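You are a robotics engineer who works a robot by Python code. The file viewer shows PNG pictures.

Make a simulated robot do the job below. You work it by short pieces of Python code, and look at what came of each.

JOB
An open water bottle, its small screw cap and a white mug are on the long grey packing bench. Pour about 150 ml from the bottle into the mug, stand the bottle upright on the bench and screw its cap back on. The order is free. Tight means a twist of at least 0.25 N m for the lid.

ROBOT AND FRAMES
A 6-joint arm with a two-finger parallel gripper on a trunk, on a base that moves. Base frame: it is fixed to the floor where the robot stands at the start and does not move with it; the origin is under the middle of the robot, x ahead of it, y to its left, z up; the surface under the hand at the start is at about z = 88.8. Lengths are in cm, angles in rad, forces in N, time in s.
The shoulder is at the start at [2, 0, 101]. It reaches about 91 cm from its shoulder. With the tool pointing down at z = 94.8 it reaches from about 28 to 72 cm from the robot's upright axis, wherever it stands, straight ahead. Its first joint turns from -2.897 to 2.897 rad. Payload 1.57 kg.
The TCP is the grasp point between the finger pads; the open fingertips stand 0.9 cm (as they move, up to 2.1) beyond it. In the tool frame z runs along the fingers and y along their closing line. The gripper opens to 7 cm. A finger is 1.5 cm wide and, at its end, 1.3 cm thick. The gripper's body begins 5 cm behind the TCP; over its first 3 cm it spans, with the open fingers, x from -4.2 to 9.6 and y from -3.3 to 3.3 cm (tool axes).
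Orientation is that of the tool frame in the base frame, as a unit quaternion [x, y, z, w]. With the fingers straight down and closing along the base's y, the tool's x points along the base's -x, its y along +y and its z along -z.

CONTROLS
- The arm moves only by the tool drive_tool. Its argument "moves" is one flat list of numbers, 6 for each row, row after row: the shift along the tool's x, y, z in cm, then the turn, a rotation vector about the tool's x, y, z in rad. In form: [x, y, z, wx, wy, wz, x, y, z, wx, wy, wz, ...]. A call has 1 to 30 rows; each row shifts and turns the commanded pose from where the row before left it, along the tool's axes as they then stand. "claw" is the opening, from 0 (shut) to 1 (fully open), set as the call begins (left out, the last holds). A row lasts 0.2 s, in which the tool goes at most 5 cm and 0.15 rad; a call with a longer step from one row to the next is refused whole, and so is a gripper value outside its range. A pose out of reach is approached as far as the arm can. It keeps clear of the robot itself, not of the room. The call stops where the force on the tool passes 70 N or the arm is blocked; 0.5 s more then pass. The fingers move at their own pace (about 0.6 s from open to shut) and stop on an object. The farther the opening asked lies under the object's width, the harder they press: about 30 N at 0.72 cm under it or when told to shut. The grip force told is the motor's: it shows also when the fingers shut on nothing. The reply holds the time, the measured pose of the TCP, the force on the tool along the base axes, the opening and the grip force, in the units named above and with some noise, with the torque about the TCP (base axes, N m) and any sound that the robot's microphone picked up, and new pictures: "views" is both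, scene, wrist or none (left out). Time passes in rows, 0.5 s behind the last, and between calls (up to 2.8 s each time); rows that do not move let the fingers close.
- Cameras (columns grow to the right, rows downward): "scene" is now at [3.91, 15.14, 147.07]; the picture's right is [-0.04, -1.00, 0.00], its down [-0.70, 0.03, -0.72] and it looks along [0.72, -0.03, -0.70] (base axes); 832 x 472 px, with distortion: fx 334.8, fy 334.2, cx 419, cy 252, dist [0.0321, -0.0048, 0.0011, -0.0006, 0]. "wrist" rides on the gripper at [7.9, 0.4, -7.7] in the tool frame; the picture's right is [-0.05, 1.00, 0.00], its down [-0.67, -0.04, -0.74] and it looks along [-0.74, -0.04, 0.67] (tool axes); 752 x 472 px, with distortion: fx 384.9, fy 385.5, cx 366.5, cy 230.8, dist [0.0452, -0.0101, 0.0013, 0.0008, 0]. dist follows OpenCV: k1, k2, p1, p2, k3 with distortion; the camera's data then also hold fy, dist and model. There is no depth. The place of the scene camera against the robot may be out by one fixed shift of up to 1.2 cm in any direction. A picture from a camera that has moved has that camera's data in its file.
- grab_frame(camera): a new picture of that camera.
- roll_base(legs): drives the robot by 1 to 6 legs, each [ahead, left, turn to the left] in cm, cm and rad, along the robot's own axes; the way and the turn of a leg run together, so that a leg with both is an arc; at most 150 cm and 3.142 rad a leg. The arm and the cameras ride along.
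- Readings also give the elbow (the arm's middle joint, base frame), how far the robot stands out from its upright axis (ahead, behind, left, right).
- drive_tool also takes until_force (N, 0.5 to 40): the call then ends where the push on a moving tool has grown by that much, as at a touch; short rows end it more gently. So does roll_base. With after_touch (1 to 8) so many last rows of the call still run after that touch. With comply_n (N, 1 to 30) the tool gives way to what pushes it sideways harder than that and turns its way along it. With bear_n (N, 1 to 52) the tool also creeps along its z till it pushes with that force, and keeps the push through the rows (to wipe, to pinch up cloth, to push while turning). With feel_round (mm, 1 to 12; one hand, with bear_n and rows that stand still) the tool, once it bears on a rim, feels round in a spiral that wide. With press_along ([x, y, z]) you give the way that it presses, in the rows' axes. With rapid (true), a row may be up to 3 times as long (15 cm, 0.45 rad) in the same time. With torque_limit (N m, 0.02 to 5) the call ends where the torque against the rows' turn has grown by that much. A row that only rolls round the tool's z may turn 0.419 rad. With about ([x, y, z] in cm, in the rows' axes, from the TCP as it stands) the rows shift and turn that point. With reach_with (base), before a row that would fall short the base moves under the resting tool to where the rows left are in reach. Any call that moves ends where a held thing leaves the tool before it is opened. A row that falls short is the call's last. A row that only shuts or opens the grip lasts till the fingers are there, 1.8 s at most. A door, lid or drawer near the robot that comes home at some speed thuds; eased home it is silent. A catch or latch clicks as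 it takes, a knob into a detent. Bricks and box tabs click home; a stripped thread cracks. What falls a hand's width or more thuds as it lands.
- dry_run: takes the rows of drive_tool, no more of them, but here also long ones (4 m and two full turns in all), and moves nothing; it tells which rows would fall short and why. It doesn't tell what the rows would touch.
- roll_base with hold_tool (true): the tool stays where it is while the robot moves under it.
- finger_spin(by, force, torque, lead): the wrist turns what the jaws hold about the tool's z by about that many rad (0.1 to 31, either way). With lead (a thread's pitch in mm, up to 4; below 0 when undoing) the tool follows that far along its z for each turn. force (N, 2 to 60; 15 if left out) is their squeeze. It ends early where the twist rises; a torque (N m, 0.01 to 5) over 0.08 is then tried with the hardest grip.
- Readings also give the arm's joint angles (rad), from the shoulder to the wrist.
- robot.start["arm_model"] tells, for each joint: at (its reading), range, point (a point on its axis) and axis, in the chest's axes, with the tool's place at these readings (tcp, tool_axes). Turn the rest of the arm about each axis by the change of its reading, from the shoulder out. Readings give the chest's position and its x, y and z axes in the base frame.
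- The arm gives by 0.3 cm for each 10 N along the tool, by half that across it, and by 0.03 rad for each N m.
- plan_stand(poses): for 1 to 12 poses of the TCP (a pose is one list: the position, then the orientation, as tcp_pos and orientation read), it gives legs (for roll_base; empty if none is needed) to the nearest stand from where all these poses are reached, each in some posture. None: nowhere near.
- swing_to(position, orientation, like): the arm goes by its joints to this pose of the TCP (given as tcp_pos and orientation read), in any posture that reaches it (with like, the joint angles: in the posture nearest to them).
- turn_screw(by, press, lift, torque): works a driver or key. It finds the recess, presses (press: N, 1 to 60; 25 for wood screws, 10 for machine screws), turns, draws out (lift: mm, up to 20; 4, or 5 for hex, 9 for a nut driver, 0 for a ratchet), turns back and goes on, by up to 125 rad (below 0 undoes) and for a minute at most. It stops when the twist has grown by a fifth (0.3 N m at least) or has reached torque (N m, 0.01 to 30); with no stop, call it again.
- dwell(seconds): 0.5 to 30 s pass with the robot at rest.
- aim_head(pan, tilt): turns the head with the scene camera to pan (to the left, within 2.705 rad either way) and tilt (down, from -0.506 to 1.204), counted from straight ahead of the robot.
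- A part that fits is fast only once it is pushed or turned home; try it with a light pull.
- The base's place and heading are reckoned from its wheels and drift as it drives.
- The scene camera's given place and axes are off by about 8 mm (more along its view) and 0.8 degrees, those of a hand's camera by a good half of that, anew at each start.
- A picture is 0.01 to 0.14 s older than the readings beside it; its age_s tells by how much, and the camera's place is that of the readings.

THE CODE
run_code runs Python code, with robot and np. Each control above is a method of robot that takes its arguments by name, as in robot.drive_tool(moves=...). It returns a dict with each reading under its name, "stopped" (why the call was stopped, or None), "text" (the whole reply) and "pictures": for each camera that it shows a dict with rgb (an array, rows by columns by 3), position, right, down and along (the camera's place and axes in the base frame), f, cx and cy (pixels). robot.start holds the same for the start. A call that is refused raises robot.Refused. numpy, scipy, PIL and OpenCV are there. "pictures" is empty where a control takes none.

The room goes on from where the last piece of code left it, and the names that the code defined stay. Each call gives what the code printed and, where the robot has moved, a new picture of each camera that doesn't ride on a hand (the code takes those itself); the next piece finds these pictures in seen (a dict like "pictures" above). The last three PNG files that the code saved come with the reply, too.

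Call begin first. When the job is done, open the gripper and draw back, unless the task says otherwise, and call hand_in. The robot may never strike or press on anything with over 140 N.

Request:
begin()

```text
The code runs in /workdir/runs/start0.
time_s: 0.0
tcp_pos: [37.78, 15.51, 126.32]
orientation: [-0.001, 1.0, -0.001, -0.001]
wrist_force: [0.5, -0.3, 0.2]
moment: [-0.01, 0.0, -0.01]
grip_width: 6.94
grip_force: 0.1
joint angles: [-0.408, 0.002, 0.0, 1.44, 0.0, 1.7, 0.408]
elbow: [5.76, 1.37, 137.45]
robot x, y, heading: [0.12, -0.11, -0.0]
stands out: [42.9, 37.0, 32.6, 32.6]
chest position: [0.07, 0.17, 100.93]
chest axes: [[1.0, 0.0, -0.0008], [0.0, 1.0, -0.0012], [0.0008, 0.0012, 1.0]]
head pan, tilt: [-0.042, 0.771]
at 0 s; pictures: scene
```

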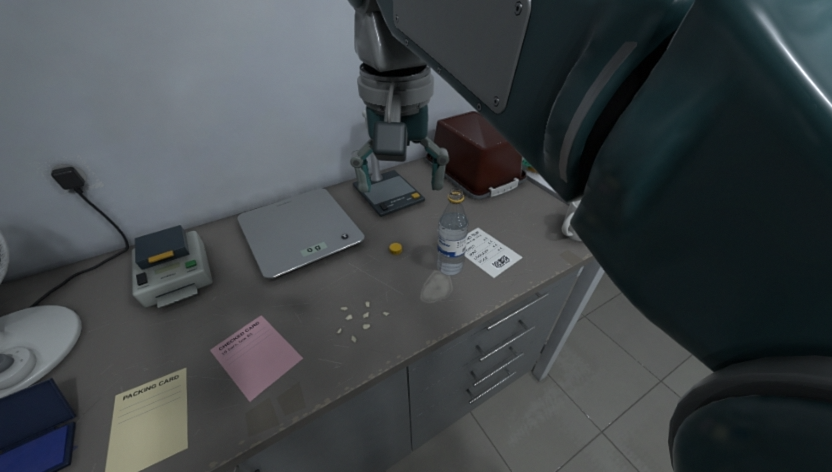

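```python
import numpy as np, cv2, json
from PIL import Image
s=robot.start
for k,v in s.items():
    if k not in('pictures',): print(k, v)
for c,p in s['pictures'].items():
    print(c,{k:v for k,v in p.items() if k!='rgb'})
r=robot.grab_frame(camera='wrist')
print(r.keys())
p=r['pictures']['wrist']
print({k:v for k,v in p.items() if k!='rgb'})
Image.fromarray(p['rgb']).save('w.png')
im=s['pictures']['scene']['rgb']
Image.fromarray(im[100:340,320:640]).resize((1280,960),Image.LANCZOS).save('z.png')
```

```text
stopped None
text time_s: 0.0
tcp_pos: [37.78, 15.51, 126.32]
orientation: [-0.001, 1.0, -0.001, -0.001]
wrist_force: [0.5, -0.3, 0.2]
moment: [-0.01, 0.0, -0.01]
grip_width: 6.94
grip_force: 0.1
joint angles: [-0.408, 0.002, 0.0, 1.44, 0.0, 1.7, 0.408]
elbow: [5.76, 1.37, 137.45]
robot x, y, heading: [0.12, -0.11, -0.0]
stands out: [42.9, 37.0, 32.6, 32.6]
chest position: [0.07, 0.17, 100.93]
chest axes: [[1.0, 0.0, -0.0008], [0.0, 1.0, -0.0012], [0.0008, 0.0012, 1.0]]
head pan, tilt: [-0.042, 0.771]
time_s 0.0
tcp_pos [37.78, 15.51, 126.32]
orientation [-0.001, 1.0, -0.001, -0.001]
wrist_force [0.5, -0.3, 0.2]
moment [-0.01, 0.0, -0.01]
grip_width 6.94
grip_force 0.1
joint angles [-0.408, 0.002, 0.0, 1.44, 0.0, 1.7, 0.408]
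elbow [5.76, 1.37, 137.45]
robot x, y, heading [0.12, -0.11, -0.0]
stands out [42.9, 37.0, 32.6, 32.6]
chest position [0.07, 0.17, 100.93]
chest axes [[1.0, 0.0, -0.0008], [0.0, 1.0, -0.0012], [0.0008, 0.0012, 1.0]]
head pan, tilt [-0.042, 0.771]
arm_model {'at': [-0.40771, 0.00157, 0.0, 1.43937, -0.00017, 1.70047, 0.40771], 'range': [[-2.86234, 2.86234], [-1.46608, 2.05949], [0.0, 0.0], [0.03491, 2.56563], [-2.86234, 2.86234], [-2.00713, 2.00713], [-3.00197, 3.00197]], 'point': [[1.93, -0.1, -16.64], [1.92, -0.12, 0.11], [1.93, -0.12, 10.98], [5.44, 1.37, 36.33], [15.41, 5.67, 41.59], [37.56, 15.23, 44.77], [37.56, 15.24, 37.77]], 'axis': [[0.0008, 0.0012, -1.0], [-0.3965, 0.9181, 0.0008], [0.0, 0.0, 0.0], [-0.3965, 0.9181, 0.0008], [0.9102, 0.393, 0.1306], [-0.3964, 0.9181, 0.0007], [0.0008, 0.0011, -1.0]], 'slides': [False, False, False, False, False, False, False], 'tcp': [37.57, 15.26, 25.66], 'tool_axes': [[-1.0, 0.0001, -0.0008], [0.0001, 1.0, 0.0011], [0.0008, 0.0011, -1.0]]}
scene {'position': array([  3.91,  15.14, 147.07]), 'right': array([-0.0411, -0.9992,  0.0012]), 'down': array([-0.697 ,  0.0278, -0.7165]), 'along': array([ 0.7159, -0.0303, -0.6976]), 'f': 334.8, 'cx': 419.0, 'cy': 252.0, 'fy': 334.2, 'dist': array([ 0.0321, -0.0048,  0.0011, -0.0006,  0.    ]), 'model': 'radial', 'age_s': 0.045}
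wrist {'position': array([ 29.83,  16.07, 133.98]), 'right': array([ 5.400e-02,  9.986e-01, -8.000e-04]), 'down': array([ 0.6672, -0.0355,  0.7441]), 'along': array([ 0.743 , -0.0406, -0.6682]), 'f': 384.9, 'cx': 366.5, 'cy': 230.8, 'fy': 385.5, 'dist': array([ 0.0452, -0.0101,  0.0013,  0.0008,  0.    ]), 'model': 'radial', 'age_s': 0.029}
dict_keys(['stopped', 'text', 'taken', 'pictures'])
{'position': array([ 29.83,  16.07, 133.98]), 'right': array([ 5.400e-02,  9.986e-01, -8.000e-04]), 'down': array([ 0.6672, -0.0355,  0.7441]), 'along': array([ 0.743 , -0.0406, -0.6682]), 'f': 384.9, 'cx': 366.5, 'cy': 230.8, 'fy': 385.5, 'dist': array([ 0.0452, -0.0101,  0.0013,  0.0008,  0.    ]), 'model': 'radial', 'age_s': 0.029}
at 0 s; pictures: w.png, z.png
```

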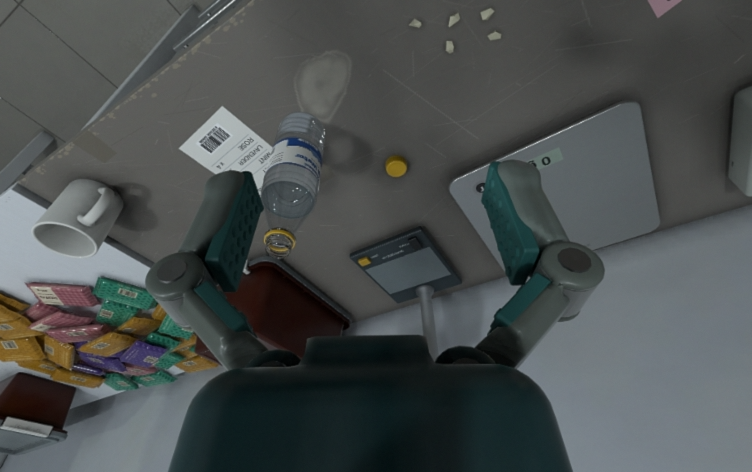

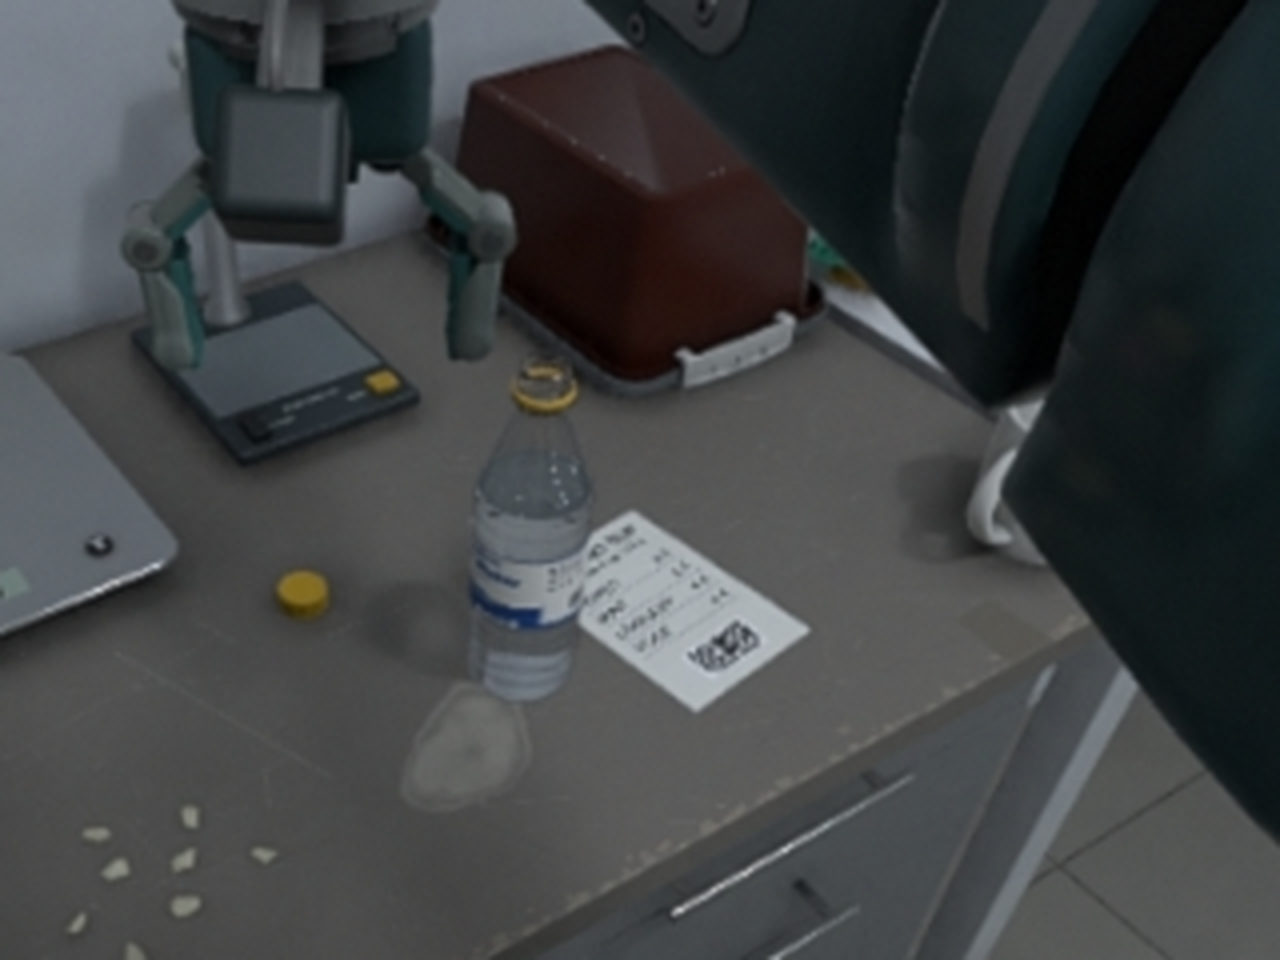

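```python
from scipy.spatial.transform import Rotation as Rot
np.set_printoptions(precision=3,suppress=True,linewidth=150)
def K(p): return np.array([[p['f'],0,p['cx']],[0,p.get('fy',p['f']),p['cy']],[0,0,1.]])
def Rc(p): return np.array([p['right'],p['down'],p['along']])
def ray(p,u,v):
    n=cv2.undistortPoints(np.array([[[u,v]]],float),K(p),np.array(p['dist'],float)).ravel()
    d=Rc(p).T@np.array([n[0],n[1],1.]); return np.array(p['position'],float),d/np.linalg.norm(d)
def onz(p,u,v,z):
    o,d=ray(p,u,v); return o+d*(z-o[2])/d[2]
def proj(p,X):
    X=np.atleast_2d(np.array(X,float)); c=(X-p['position'])@Rc(p).T
    uv,_=cv2.projectPoints(c.reshape(-1,1,3),np.zeros(3),np.zeros(3),K(p),np.array(p['dist'],float)); return uv.reshape(-1,2)
def tri(obs):
    A=np.zeros((3,3));b=np.zeros(3)
    for p,u,v in obs:
        o,d=ray(p,u,v);M=np.eye(3)-np.outer(d,d);A+=M;b+=M@o
    X=np.linalg.solve(A,b)
    return X,[np.linalg.norm(np.cross(X-ray(p,u,v)[0],ray(p,u,v)[1])) for p,u,v in obs]
def crop(p,x0,y0,x1,y1,name,s=None,gain=1.0,grid=True):
    im=p['rgb'] if isinstance(p,dict) else p
    x0=int(max(0,x0));y0=int(max(0,y0));x1=int(min(im.shape[1],x1));y1=int(min(im.shape[0],y1))
    if s is None: s=max(1,int(1100/max(x1-x0,y1-y0)))
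    c=cv2.resize(im[y0:y1,x0:x1],None,fx=s,fy=s,interpolation=cv2.INTER_CUBIC)
    c=np.clip(c.astype(float)*gain,0,255).astype(np.uint8)
    if grid:
        st=10 if max(x1-x0,y1-y0)<180 else (20 if max(x1-x0,y1-y0)<400 else 50)
        for x in range((x0//st+1)*st,x1,st):
            X=int((x-x0+.5)*s);cv2.line(c,(X,0),(X,8),(255,255,0),1);cv2.putText(c,str(x),(X-12,20),0,.4,(255,255,0),1)
        for y in range((y0//st+1)*st,y1,st):
            Y=int((y-y0+.5)*s);cv2.line(c,(0,Y),(8,Y),(255,255,0),1);cv2.putText(c,str(y),(10,Y+4),0,.4,(255,255,0),1)
    Image.fromarray(c).save(name); return c
S0=s['pictures']['scene'];W0=p
print('cap',tri([(S0,395.5,247),(W0,396,167)]), onz(S0,395.5,247,90),onz(W0,396,167,90))
print('neck',tri([(S0,456,197.5),(W0,279.5,241)]))
print('bottle base',onz(S0,450,268,88.8),onz(W0,303,130,88.8))
print('mug',onz(W0,65,238,98.3),onz(W0,92,200,88.8))
for uv in [(230,470),(410,362),(590,260)]: print('edge',onz(S0,*uv,88.8))
for uv in [(20,185),(245,5),(160,275)]: print('edgeW',onz(W0,*uv,88.8))
for uv in [(0,283),(235,216),(440,158)]: print('wall',onz(S0,*uv,88.8))
for uv in [(237,216),(323,188),(364,238),(267,280)]: print('scale',onz(S0,*uv,90.5))
crop(W0,0,80,340,300,'z.png',gain=1.4)
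```

```text
cap (array([67.527, 18.558, 87.139]), [np.float64(0.01975251902721981), np.float64(0.019752519027220108)]) [64.49  18.413 90.   ] [65.224 18.387 90.   ]
neck (array([ 60.666,   5.111, 107.19 ]), [np.float64(0.07243637713102383), np.float64(0.0724363771310227)])
bottle base [57.958  5.468 88.8  ] [59.186  5.818 88.8  ]
mug [ 68.712 -27.927  98.3  ] [ 70.404 -29.785  88.8  ]
edge [18.766 42.321 88.8  ]
edge [34.446 15.483 88.8  ]
edge [ 59.313 -28.647  88.8  ]
edgeW [ 66.838 -38.558  88.8  ]
edgeW [43.868  2.451 88.8  ]
edgeW [ 90.951 -28.38   88.8  ]
wall [ 57.764 105.053  88.8  ]
wall [80.11  62.981 88.8  ]
wall [110.637   3.316  88.8  ]
scale [77.868 61.058 90.5  ]
scale [90.682 40.322 90.5  ]
scale [67.6   26.364 90.5  ]
scale [54.434 46.671 90.5  ]
at 0 s; pictures: z.png
```

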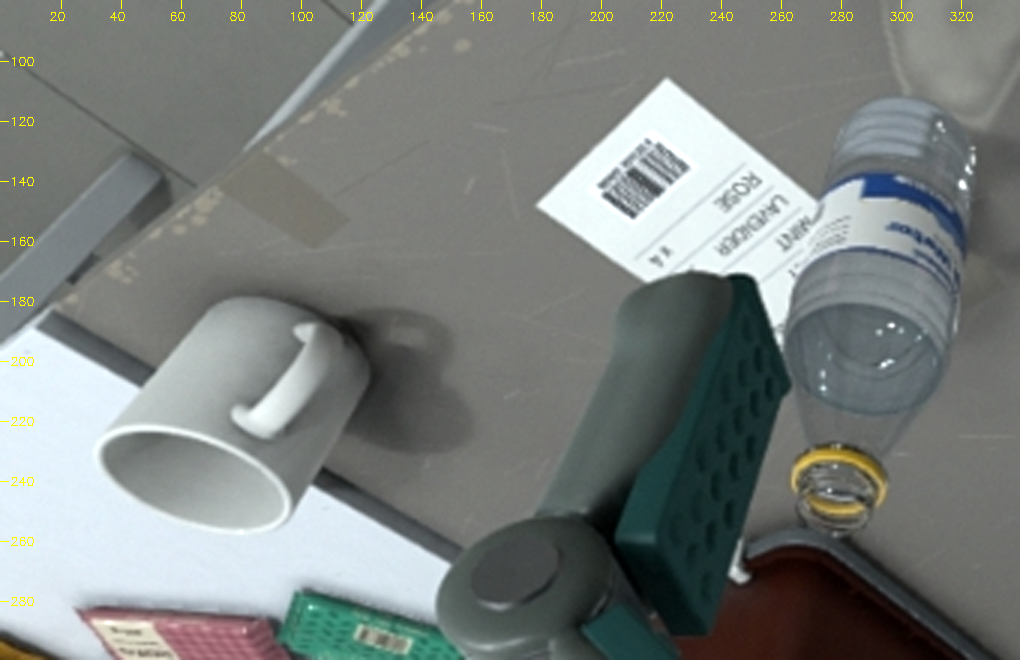

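```python
from scipy.optimize import least_squares
AM=s['arm_model']
AT=np.array(AM['at']);PT=np.array(AM['point']);AX=np.array(AM['axis']);RNG=np.array(AM['range'])
T0=np.array(AM['tcp']);R0=np.array(AM['tool_axes']).T
last=s
def upd(r):
    global last
    if 'tcp_pos' in r: last=r
    return r
def chest(r=None):
    r=r or last
    return np.array(r['chest position']),np.array(r['chest axes']).T
def fk(q,ch=None,pts=False):
    cp,cR=ch or chest()
    R=np.eye(3);t=np.zeros(3);P=[]
    for i in range(7):
        P.append(cp+cR@(R@PT[i]+t))
        if i==2: continue
        a=AX[i]/np.linalg.norm(AX[i]);Ri=Rot.from_rotvec(a*(q[i]-AT[i])).as_matrix()
        t=t+R@(PT[i]-Ri@PT[i]);R=R@Ri
    if pts: return np.array(P)
    return cp+cR@(R@T0+t),cR@R@R0
IDX=[0,1,3,4,5,6]
def ik(P,R,q0,ch=None):
    def f(x):
        q=np.zeros(7);q[IDX]=x;p,r=fk(q,ch)
        return np.r_[(p-P),30*Rot.from_matrix(r@R.T).as_rotvec()]
    x0=np.clip(np.array(q0,float)[IDX],RNG[IDX,0]+1e-4,RNG[IDX,1]-1e-4)
    o=least_squares(f,x0,bounds=(RNG[IDX,0],RNG[IDX,1]))
    q=np.zeros(7);q[IDX]=o.x;return q,np.linalg.norm(o.fun)
def pose(r=None):
    r=r or last
    return np.array(r['tcp_pos'],float),Rot.from_quat(r['orientation']).as_matrix()
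def show(r):
    print({k:r.get(k) for k in('time_s','tcp_pos','orientation','wrist_force','moment','grip_width','grip_force','joint angles','stopped')})
def rows_between(P0,Ra,P1,Rb,step=3.0,ang=0.1,n=None):
    rv=Rot.from_matrix(Ra.T@Rb).as_rotvec()
    if n is None: n=max(1,int(np.ceil(np.linalg.norm(P1-P0)/step)),int(np.ceil(np.linalg.norm(rv)/ang)))
    rows=[];R=Ra.copy()
    for i in range(n):
        rows.append(np.r_[R.T@(P1-P0)/n,rv/n]);R=R@Rot.from_rotvec(rv/n).as_matrix()
    return rows
def drive(rows,**kw):
    rows=[np.array(x,float) for x in rows]
    for i in range(0,len(rows),30):
        r=upd(robot.drive_tool(moves=[float(v) for x in rows[i:i+30] for v in x],**kw))
        if r['stopped']: print('STOPPED',r['stopped']);break
    return r
def goto(P,R=None,step=3.0,ang=0.1,**kw):
    P0,Ra=pose()
    if R is None:R=Ra
    return drive(rows_between(P0,Ra,np.array(P,float),R,step,ang),**kw)
def Rz(a): return Rot.from_rotvec([0,0,a]).as_matrix()
def Ry(a): return Rot.from_rotvec([0,a,0]).as_matrix()
def Rx(a): return Rot.from_rotvec([a,0,0]).as_matrix()
DOWN=np.diag([-1.,1,-1])
def grab(c): return robot.grab_frame(camera=c)['pictures'][c]
print(fk(s['joint angles']))
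r=upd(robot.aim_head(pan=-0.7,tilt=0.75));Image.fromarray(r['pictures']['scene']['rgb']).save('a.png');print(r['text'])
r=upd(robot.aim_head(pan=0.6,tilt=1.1));Image.fromarray(r['pictures']['scene']['rgb']).save('b.png')
r=upd(robot.aim_head(pan=0.0,tilt=0.8))
```

```text
(array([ 37.667,  15.479, 126.503]), array([[-1.   ,  0.   , -0.001],
       [ 0.   ,  1.   , -0.   ],
       [ 0.001, -0.   , -1.   ]]))
time_s: 1.4
tcp_pos: [37.76, 15.5, 126.3]
orientation: [-0.001, 1.0, -0.001, -0.002]
wrist_force: [-0.8, 0.3, -0.4]
moment: [0.02, 0.01, 0.02]
grip_width: 6.94
grip_force: 0.0
joint angles: [-0.408, 0.002, 0.0, 1.44, -0.002, 1.702, 0.408]
elbow: [5.76, 1.37, 137.45]
robot x, y, heading: [0.12, -0.11, -0.0]
stands out: [42.9, 37.0, 32.6, 32.6]
chest position: [0.07, 0.16, 100.93]
chest axes: [[1.0, 0.0, -0.0008], [0.0, 1.0, -0.0011], [0.0008, 0.0011, 1.0]]
head pan, tilt: [-0.7, 0.752]
at 5 s; pictures: scene, a.png, b.png
```

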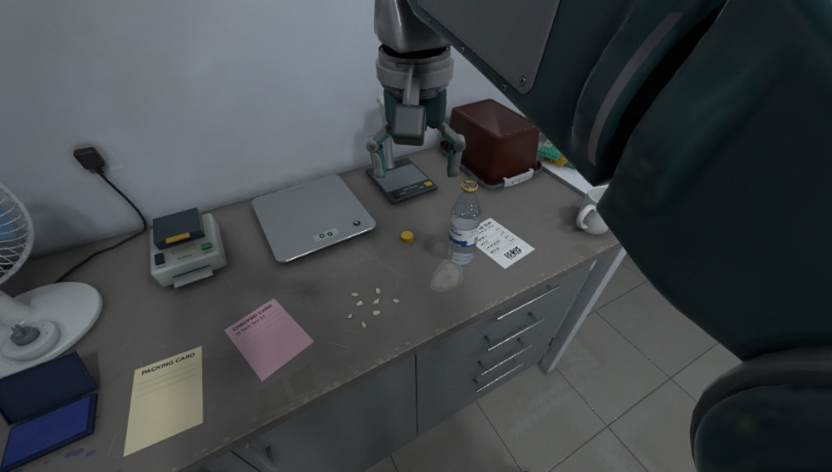

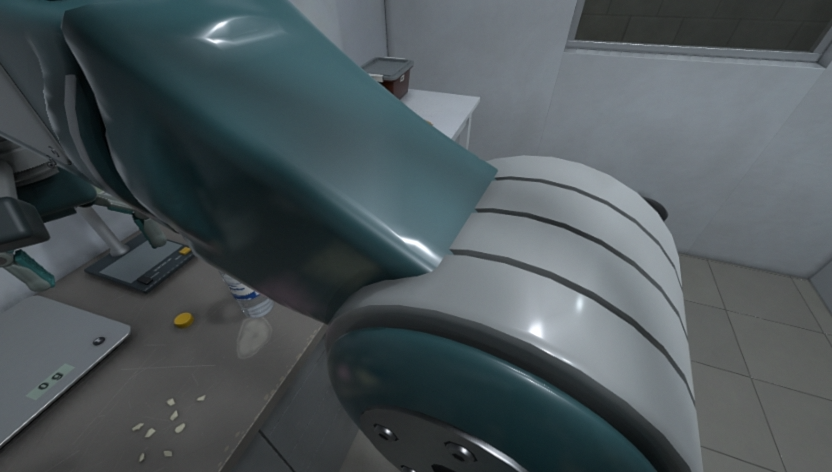

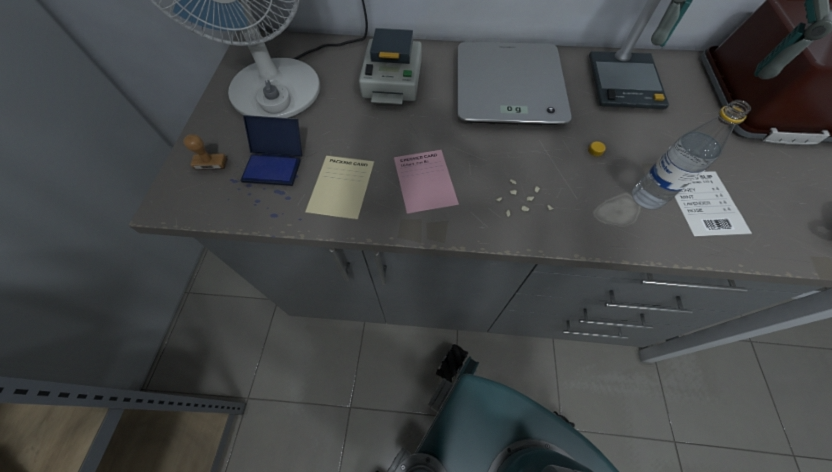

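```python
VIEWS=[]
def snap(tag=None):
    r=upd(robot.dwell(seconds=0.6))
    p=grab('wrist');p['tcp'],p['R']=pose(r);p['q']=r['joint angles'];p['tag']=tag;VIEWS.append(p);return p
snap('start')
plan=[((42,25,122),-0.35),((42,-3,120),0.25),((44,-22,120),0.1),((50,-30,120),0.6),((48,-8,120),-0.5)]
q=last['joint angles']
for P,a in plan:
    q,e=ik(np.array(P,float),Rz(a)@DOWN,q);print(q,e)
for P,a in plan:
    r=goto(P,Rz(a)@DOWN);p=snap();print(p['tcp'])
def sheet(ps,name,cols=2):
    ims=[p['rgb'] if isinstance(p,dict) else p for p in ps]
    while len(ims)%cols: ims.append(ims[0]*0)
    Image.fromarray(np.vstack([np.hstack(ims[i:i+cols]) for i in range(0,len(ims),cols)])).save(name)
sheet(VIEWS,'a.png')
```

```text
[-0.558  0.219  0.     1.303 -0.     1.62   0.907] 1.2624753146923003e-13
[ 0.076  0.011  0.     1.613 -0.     1.518 -0.326] 1.1691029490161527e-14
[ 0.483  0.221  0.     1.357 -0.     1.564 -0.583] 1.5320704274984276e-10
[ 0.559  0.536  0.     0.891 -0.     1.714 -1.159] 1.559546655668391e-13
[ 0.173  0.198  0.     1.386 -0.     1.557  0.327] 1.633982992907498e-14
[ 41.88  24.94 122.26]
[ 42.15  -3.   119.97]
[ 43.91 -22.08 120.11]
[ 49.91 -29.84 119.96]
[ 47.99  -8.09 119.93]
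at 20 s; pictures: scene, a.png
```

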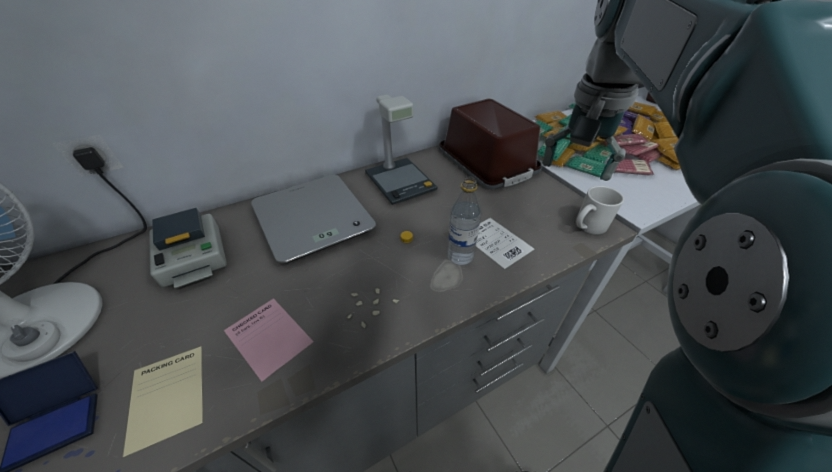

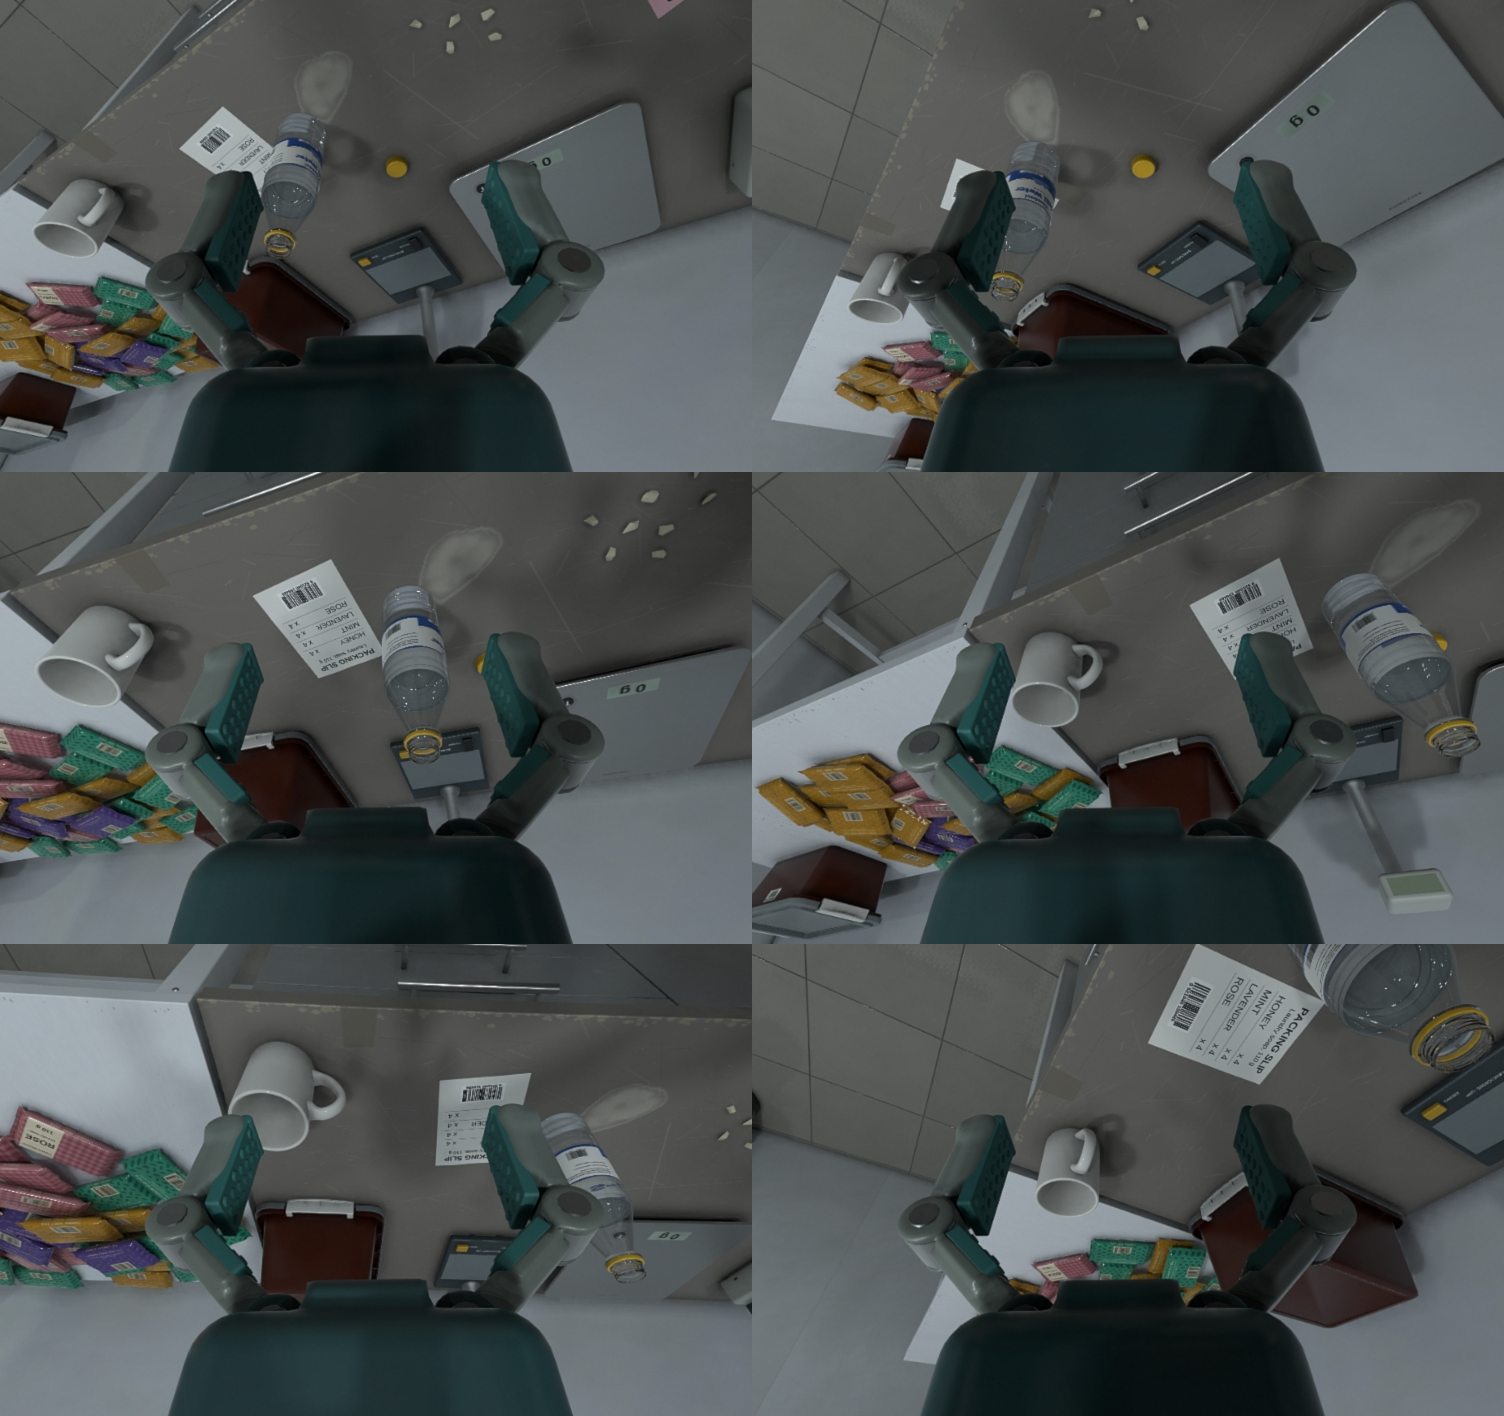

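```python
plan=[((52,-12,122),0.9,0.35),((55,-15,121),1.3,0.2),((50,-14,119),0.3,0.45),((44,-6,116),0.0,-0.25),((42,0,108),0.1,-0.35),((45,18,118),-0.7,0.25),((50,25,120),-1.1,0.1),((42,10,116),-0.1,0.1)]
q=last['joint angles']
for P,a,t in plan:
    R=Rz(a)@Ry(t)@DOWN
    q,e=ik(np.array(P,float),R,q);print(q,round(e,3),R[:,2])
```

```text
[ 0.126  0.455  0.     0.994 -0.312  1.865 -1.091] 0.0 [-0.213 -0.269 -0.939]
[ 0.206  0.479  0.     0.963 -0.202  1.709 -1.534] 0.0 [-0.053 -0.191 -0.98 ]
[ 0.203  0.521  0.     0.999 -0.235  2.007 -0.562] 0.169 [-0.416 -0.129 -0.9  ]
[ 0.159 -0.056  0.     1.812  0.042  1.138 -0.172] 0.0 [ 0.247  0.    -0.969]
[ 0.019 -0.125  0.     2.125  0.056  0.794 -0.151] 0.0 [ 0.341  0.034 -0.939]
[-0.312  0.257  0.     1.379  0.211  1.638  1.012] 0.0 [-0.189  0.159 -0.969]
[-0.447  0.435  0.     1.053  0.099  1.656  1.555] 0.0 [-0.045  0.089 -0.995]
[-0.232  0.088  0.     1.636  0.032  1.511  0.328] 0.0 [-0.099  0.01  -0.995]
at 20 s; pictures: none, as the robot has not moved
```

```python
plan[2]=((50,-14,119),0.3,0.36)
n0=len(VIEWS)
for P,a,t in plan:
    r=goto(P,Rz(a)@Ry(t)@DOWN);p=snap();print(p['tcp'])
sheet(VIEWS[n0:n0+4],'a.png');sheet(VIEWS[n0+4:],'b.png')
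```

```text
[ 52.03 -12.05 122.19]
[ 55.   -15.19 121.  ]
[ 50.06 -13.9  118.98]
[ 43.96  -5.74 115.88]
[ 42.01  -0.08 108.07]
[ 45.22  17.93 118.01]
[ 49.98  25.05 120.03]
[ 41.9   10.16 116.06]
at 42 s; pictures: scene, a.png, b.png
```

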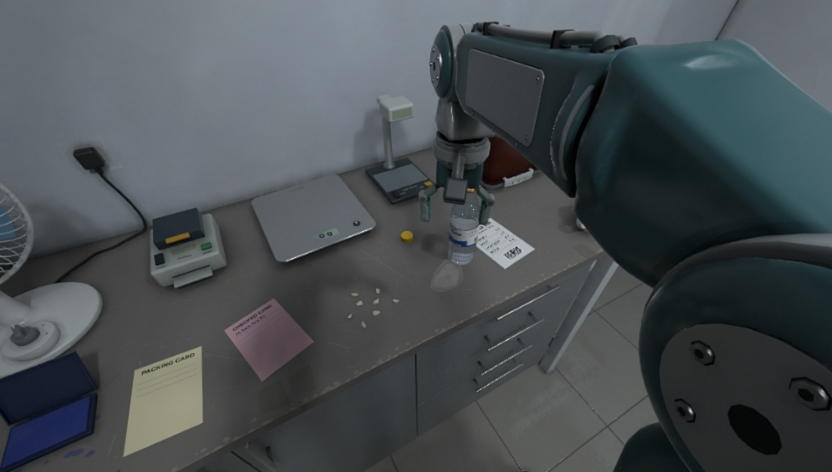

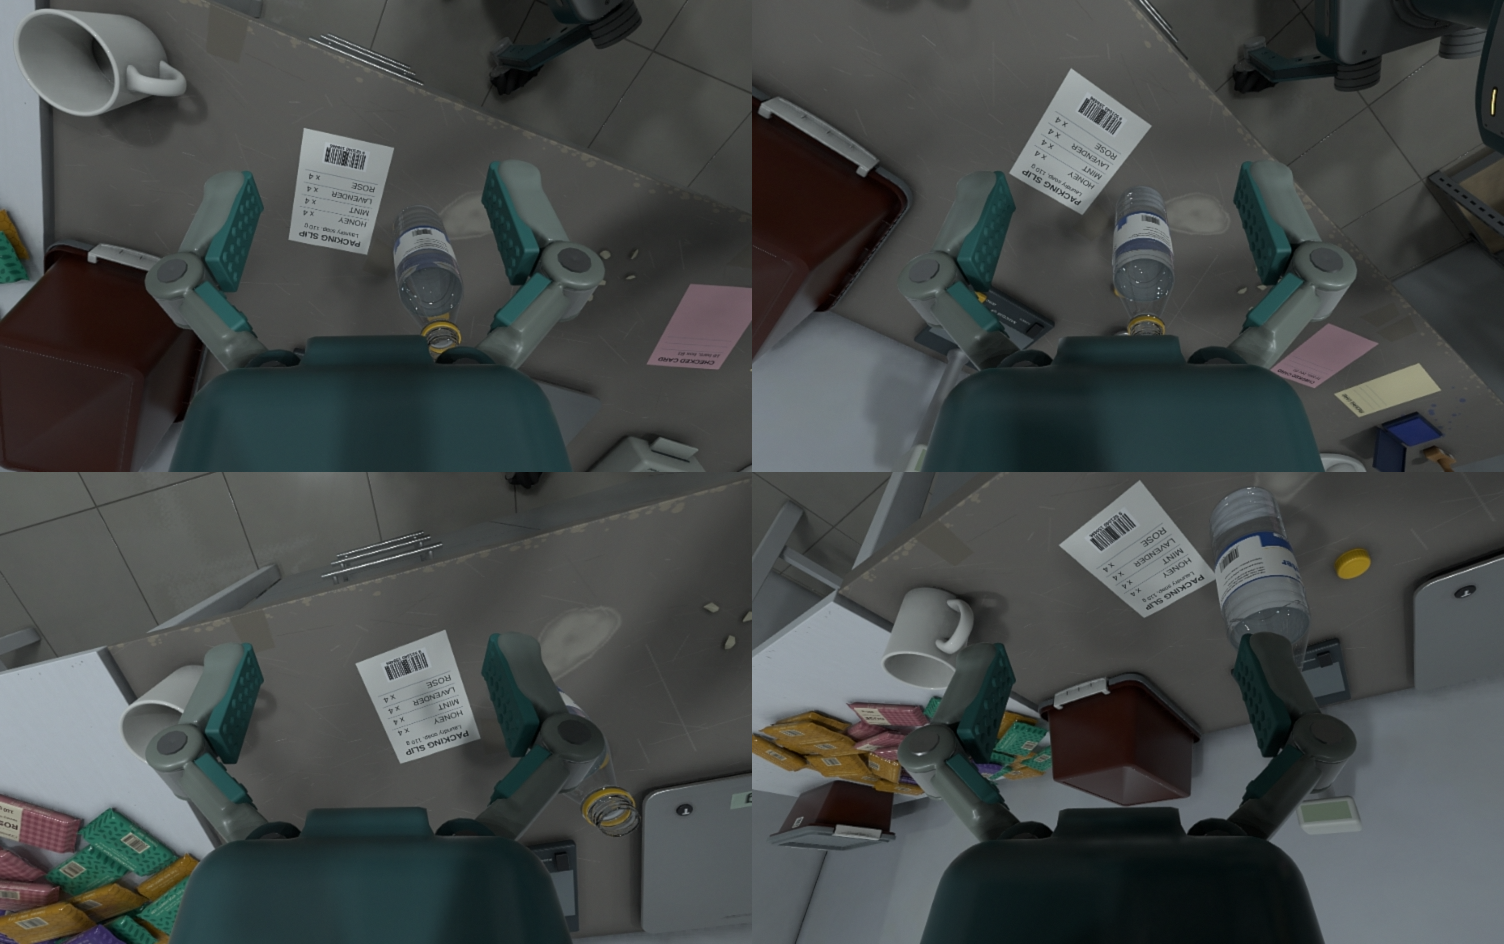

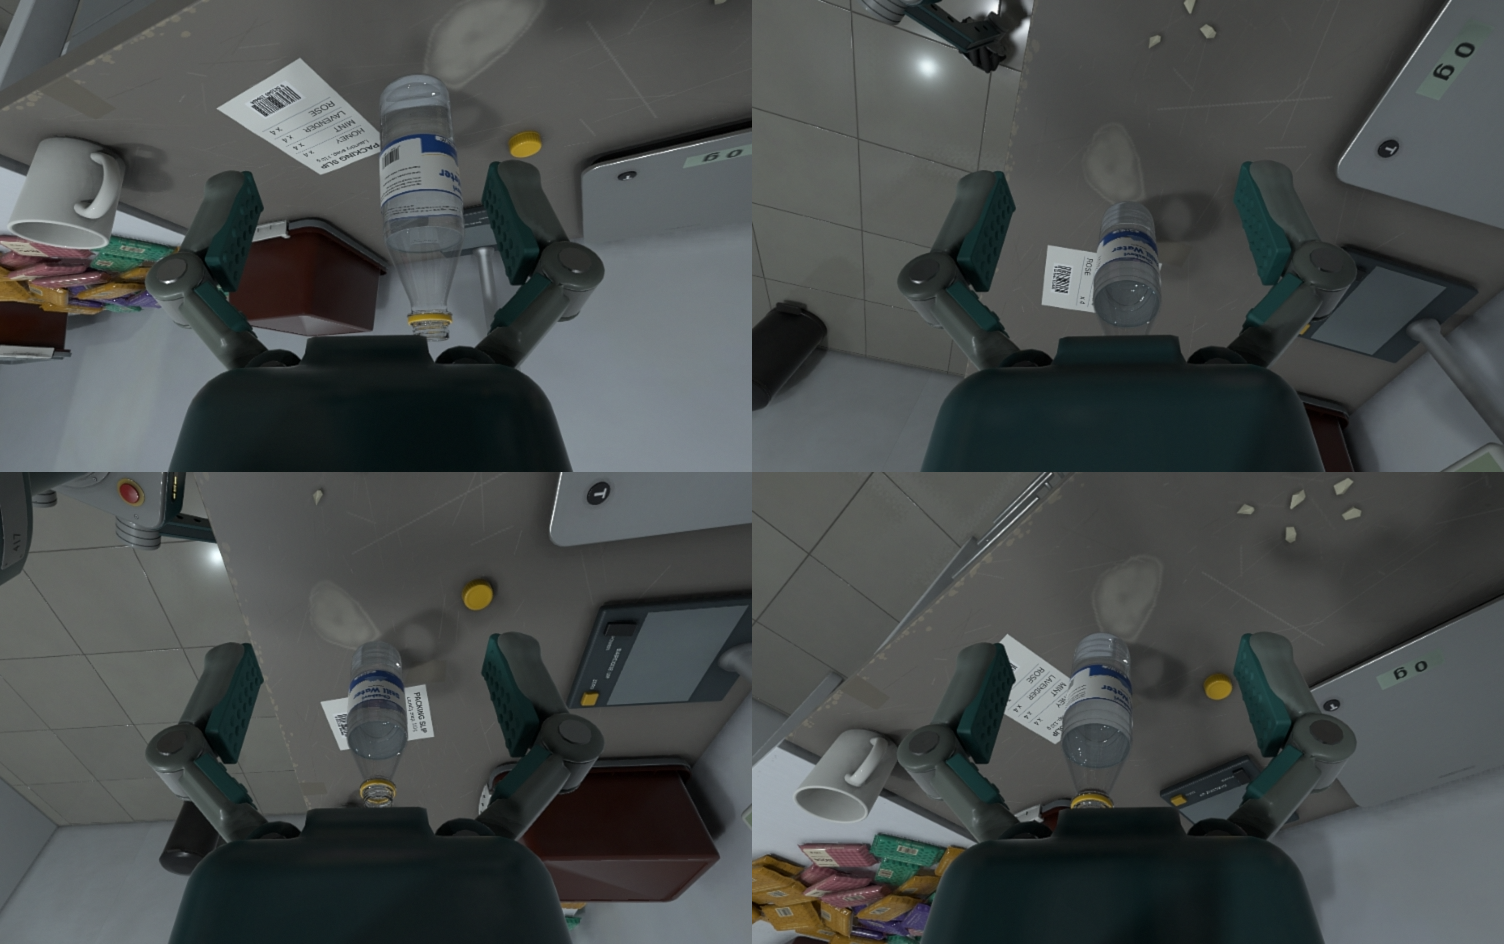

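```python
gm=np.full((472,752),255,np.uint8)
cv2.fillPoly(gm,[np.array([(195,165),(272,160),(272,230),(255,300),(300,330),(440,325),(485,310),(472,190),(490,150),(550,155),(575,235),(612,260),(605,305),(545,360),(585,472),(160,472),(190,370),(138,290),(150,250),(180,235)])],0)
GX=np.arange(35,95,0.07);GY=np.arange(-40,45,0.07)
def ortho(p,z=88.8):
    X,Y=np.meshgrid(GX,GY);Pw=np.stack([X,Y,X*0+z],-1).reshape(-1,3)
    c=(Pw-p['position'])@Rc(p).T;x=c[:,0]/c[:,2];y=c[:,1]/c[:,2];r2=x*x+y*y;k1,k2,p1,p2,_=p['dist']
    f=1+k1*r2+k2*r2*r2
    u=p['f']*(x*f+2*p1*x*y+p2*(r2+2*x*x))+p['cx'];v=p['fy']*(y*f+p1*(r2+2*y*y)+2*p2*x*y)+p['cy']
    bad=(c[:,2]<1)|(r2>1.6);u[bad]=-50
    u=u.reshape(X.shape).astype(np.float32);v=v.reshape(X.shape).astype(np.float32)
    return cv2.remap(cv2.cvtColor(p['rgb'],cv2.COLOR_RGB2GRAY),u,v,cv2.INTER_CUBIC),cv2.remap(gm,u,v,cv2.INTER_NEAREST),u,v
sift=cv2.SIFT_create(contrastThreshold=0.012)
F=[];Fo=[]
for p in VIEWS:
    g,m,u,v=ortho(p);m=cv2.erode(m,np.ones((15,15)))
    k,d=sift.detectAndCompute(g,m)
    xy=np.array([x.pt for x in k]);uv=proj(p,np.c_[GX[0]+xy[:,0]*.07,GY[0]+xy[:,1]*.07,np.full(len(xy),88.8)])
    Fo.append((uv,d,xy))
    k,d=sift.detectAndCompute(cv2.cvtColor(p['rgb'],cv2.COLOR_RGB2GRAY),gm)
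    F.append((np.array([x.pt for x in k]),d,None))
bf=cv2.BFMatcher();M=[]
for kind,FF in enumerate((Fo,F)):
  for i in range(len(VIEWS)):
    for j in range(i+1,len(VIEWS)):
        for a,b in bf.knnMatch(FF[i][1],FF[j][1],k=2):
            if a.distance<0.7*b.distance:
                ui=FF[i][0][a.queryIdx];uj=FF[j][0][a.trainIdx]
                if kind==0 and np.linalg.norm(FF[i][2][a.queryIdx]-FF[j][2][a.trainIdx])*.07>2.5: continue
                X,e=tri([(VIEWS[i],*ui),(VIEWS[j],*uj)])
                if e[0]<0.5 and 80<X[2]<112: M.append((kind,i,j,*ui,*uj,*X))
M=np.array(M);print(len(M),(M[:,0]==0).sum(),np.median(M[M[:,0]==0,-1]))
for p in VIEWS: print(p['R'].T@(p['position']-p['tcp']),p['R'].T@p['along'], fk(p['q'])[0]-p['tcp'])
```

```text
6709 4658 88.51697115983276
[ 7.969  0.571 -7.639] [-0.745 -0.042  0.666] [-0.081 -0.166  0.192]
[ 7.927  0.401 -7.548] [-0.745 -0.042  0.666] [-0.045 -0.249  0.139]
[ 7.968  0.442 -7.641] [-0.743 -0.039  0.668] [-0.133 -0.043  0.079]
[ 7.945  0.422 -7.394] [-0.743 -0.04   0.668] [-0.116 -0.016  0.106]
[ 7.81   0.525 -7.676] [-0.745 -0.04   0.666] [-0.122 -0.084  0.111]
[ 7.901  0.373 -7.53 ] [-0.744 -0.037  0.667] [-0.047 -0.076  0.271]
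[ 7.802  0.371 -7.567] [-0.744 -0.041  0.667] [-0.025 -0.06   0.095]
[ 7.772  0.372 -7.604] [-0.744 -0.04   0.667] [-0.102  0.047  0.231]
[ 7.995  0.467 -7.408] [-0.745 -0.038  0.666] [-0.14   0.001  0.224]
[ 7.831  0.343 -7.726] [-0.744 -0.042  0.667] [-0.012 -0.245  0.296]
[ 7.963  0.503 -7.584] [-0.743 -0.04   0.668] [-0.046 -0.108  0.163]
[ 7.975  0.423 -7.52 ] [-0.742 -0.04   0.669] [-0.104 -0.084  0.238]
[ 7.838  0.262 -7.701] [-0.744 -0.04   0.667] [-0.158 -0.308  0.253]
[ 7.891  0.359 -7.461] [-0.743 -0.039  0.669] [-0.146 -0.169 -0.026]
at 42 s; pictures: none, as the robot has not moved
```

```python
def und(p,uv): 
    n=cv2.undistortPoints(np.array(uv,float).reshape(-1,1,2),K(p),np.array(p['dist'],float)).reshape(-1,2);return np.c_[n,np.ones(len(n))]
rng=np.random.default_rng(0)
Mi=M[:,1].astype(int);Mj=M[:,2].astype(int);Ni=und(VIEWS[0],M[:,3:5]);Nj=und(VIEWS[0],M[:,5:7])
plane=(np.abs(M[:,-1]-88.55)<0.7)&(M[:,0]==0)&(M[:,8]>-33)&(M[:,8]<20)&(M[:,7]<75)
nV=len(VIEWS)
CP=np.array([p['position'] for p in VIEWS]);CR=np.array([Rc(p).T for p in VIEWS])
CR=np.array([Rot.from_matrix(r).as_matrix() for r in CR])
def cams(x):
    d=x[9:].reshape(nV,6)
    P=CP+CR@x[:3]+d[:,:3];R=Rot.from_rotvec(d[:,3:]).as_matrix()@CR@Rot.from_rotvec(x[3:6]).as_matrix()
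    return P,R
def res(x,pri=True):
    P,R=cams(x);di=np.einsum('nij,nj->ni',R[Mi],Ni);dj=np.einsum('nij,nj->ni',R[Mj],Nj);b=P[Mj]-P[Mi]
    n=np.cross(b,di);n/=np.linalg.norm(n,axis=1)[:,None]
    e=(n*dj).sum(1)/np.linalg.norm(dj,axis=1)*385
    nn=np.array([x[7],x[8],1]);t=((np.array([60,0,x[6]])-P[Mi])@nn)/(di@nn);X=P[Mi]+di*t[:,None]
    c=np.einsum('nji,nj->ni',R[Mj],X-P[Mj]);h=(c[:,:2]/c[:,2:]-Nj[:,:2])*385
    out=np.r_[e[~plane],h[plane].ravel()]
    return out
def full(x):
    r=res(x)/0.5;r=np.sign(r)*np.sqrt(np.log1p(r*r))*0.5
    d=x[9:].reshape(nV,6)
    return np.r_[r,(d[:,:3]/0.06).ravel(),(d[:,3:]/0.0015).ravel(),x[:3]/0.4,x[3:6]/0.01,x[7:9]/0.002]
x0=np.zeros(9+6*nV);x0[6]=88.6
o=least_squares(full,x0,x_scale='jac',max_nfev=60);xb=o.x
print(np.median(np.abs(res(x0))),np.median(np.abs(res(xb))),plane.sum());print(xb[:3],np.degrees(xb[3:6]),xb[6:9]);d=xb[9:].reshape(nV,6);print(d[:,:3].std(0),d[:,3:].std(0)*1000)
print(np.sqrt(np.diag(np.linalg.inv(o.jac.T@o.jac)))[:9])
```

```text
1.2135519548704234 0.1748686630079832 3359
[-0.01   0.454 -0.487] [ 0.186 -0.125 -0.272] [88.81  -0.002 -0.001]
[0.029 0.042 0.053] [1.105 0.663 0.755]
[0.056 0.076 0.091 0.001 0.001 0.001 0.105 0.001 0.001]
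at 42 s; pictures: none, as the robot has not moved
```

```python
Pc,Rcc=cams(xb)
def mk(p,P,R):
    q=dict(p);q['position']=P;q['right'],q['down'],q['along']=R.T;return q
CV=[mk(p,Pc[i],Rcc[i]) for i,p in enumerate(VIEWS)]
def fix(p):
    R=Rot.from_matrix(Rc(p).T).as_matrix()
    return mk(p,np.array(p['position'])+R@xb[:3],R@Rot.from_rotvec(xb[3:6]).as_matrix())
HE_t=np.mean([p['R'].T@(c['position']-p['tcp']) for p,c in zip(VIEWS,CV)],0)
HE_R=Rot.from_matrix([p['R'].T@Rc(c).T for p,c in zip(VIEWS,CV)]).mean().as_matrix()
print(HE_t,HE_R)
crop(CV[10],360,60,490,350,'a.png',s=4,gain=1.5)
crop(CV[5],630,20,752,150,'b.png',s=8,gain=1.5)
crop(CV[6],0,0,200,130,'c.png',s=6,gain=1.3)
```

```text
[ 7.96   0.41  -8.235] [[-0.052 -0.669 -0.742]
 [ 0.999 -0.031 -0.042]
 [ 0.005 -0.743  0.67 ]]
at 42 s; pictures: a.png, b.png, c.png
```

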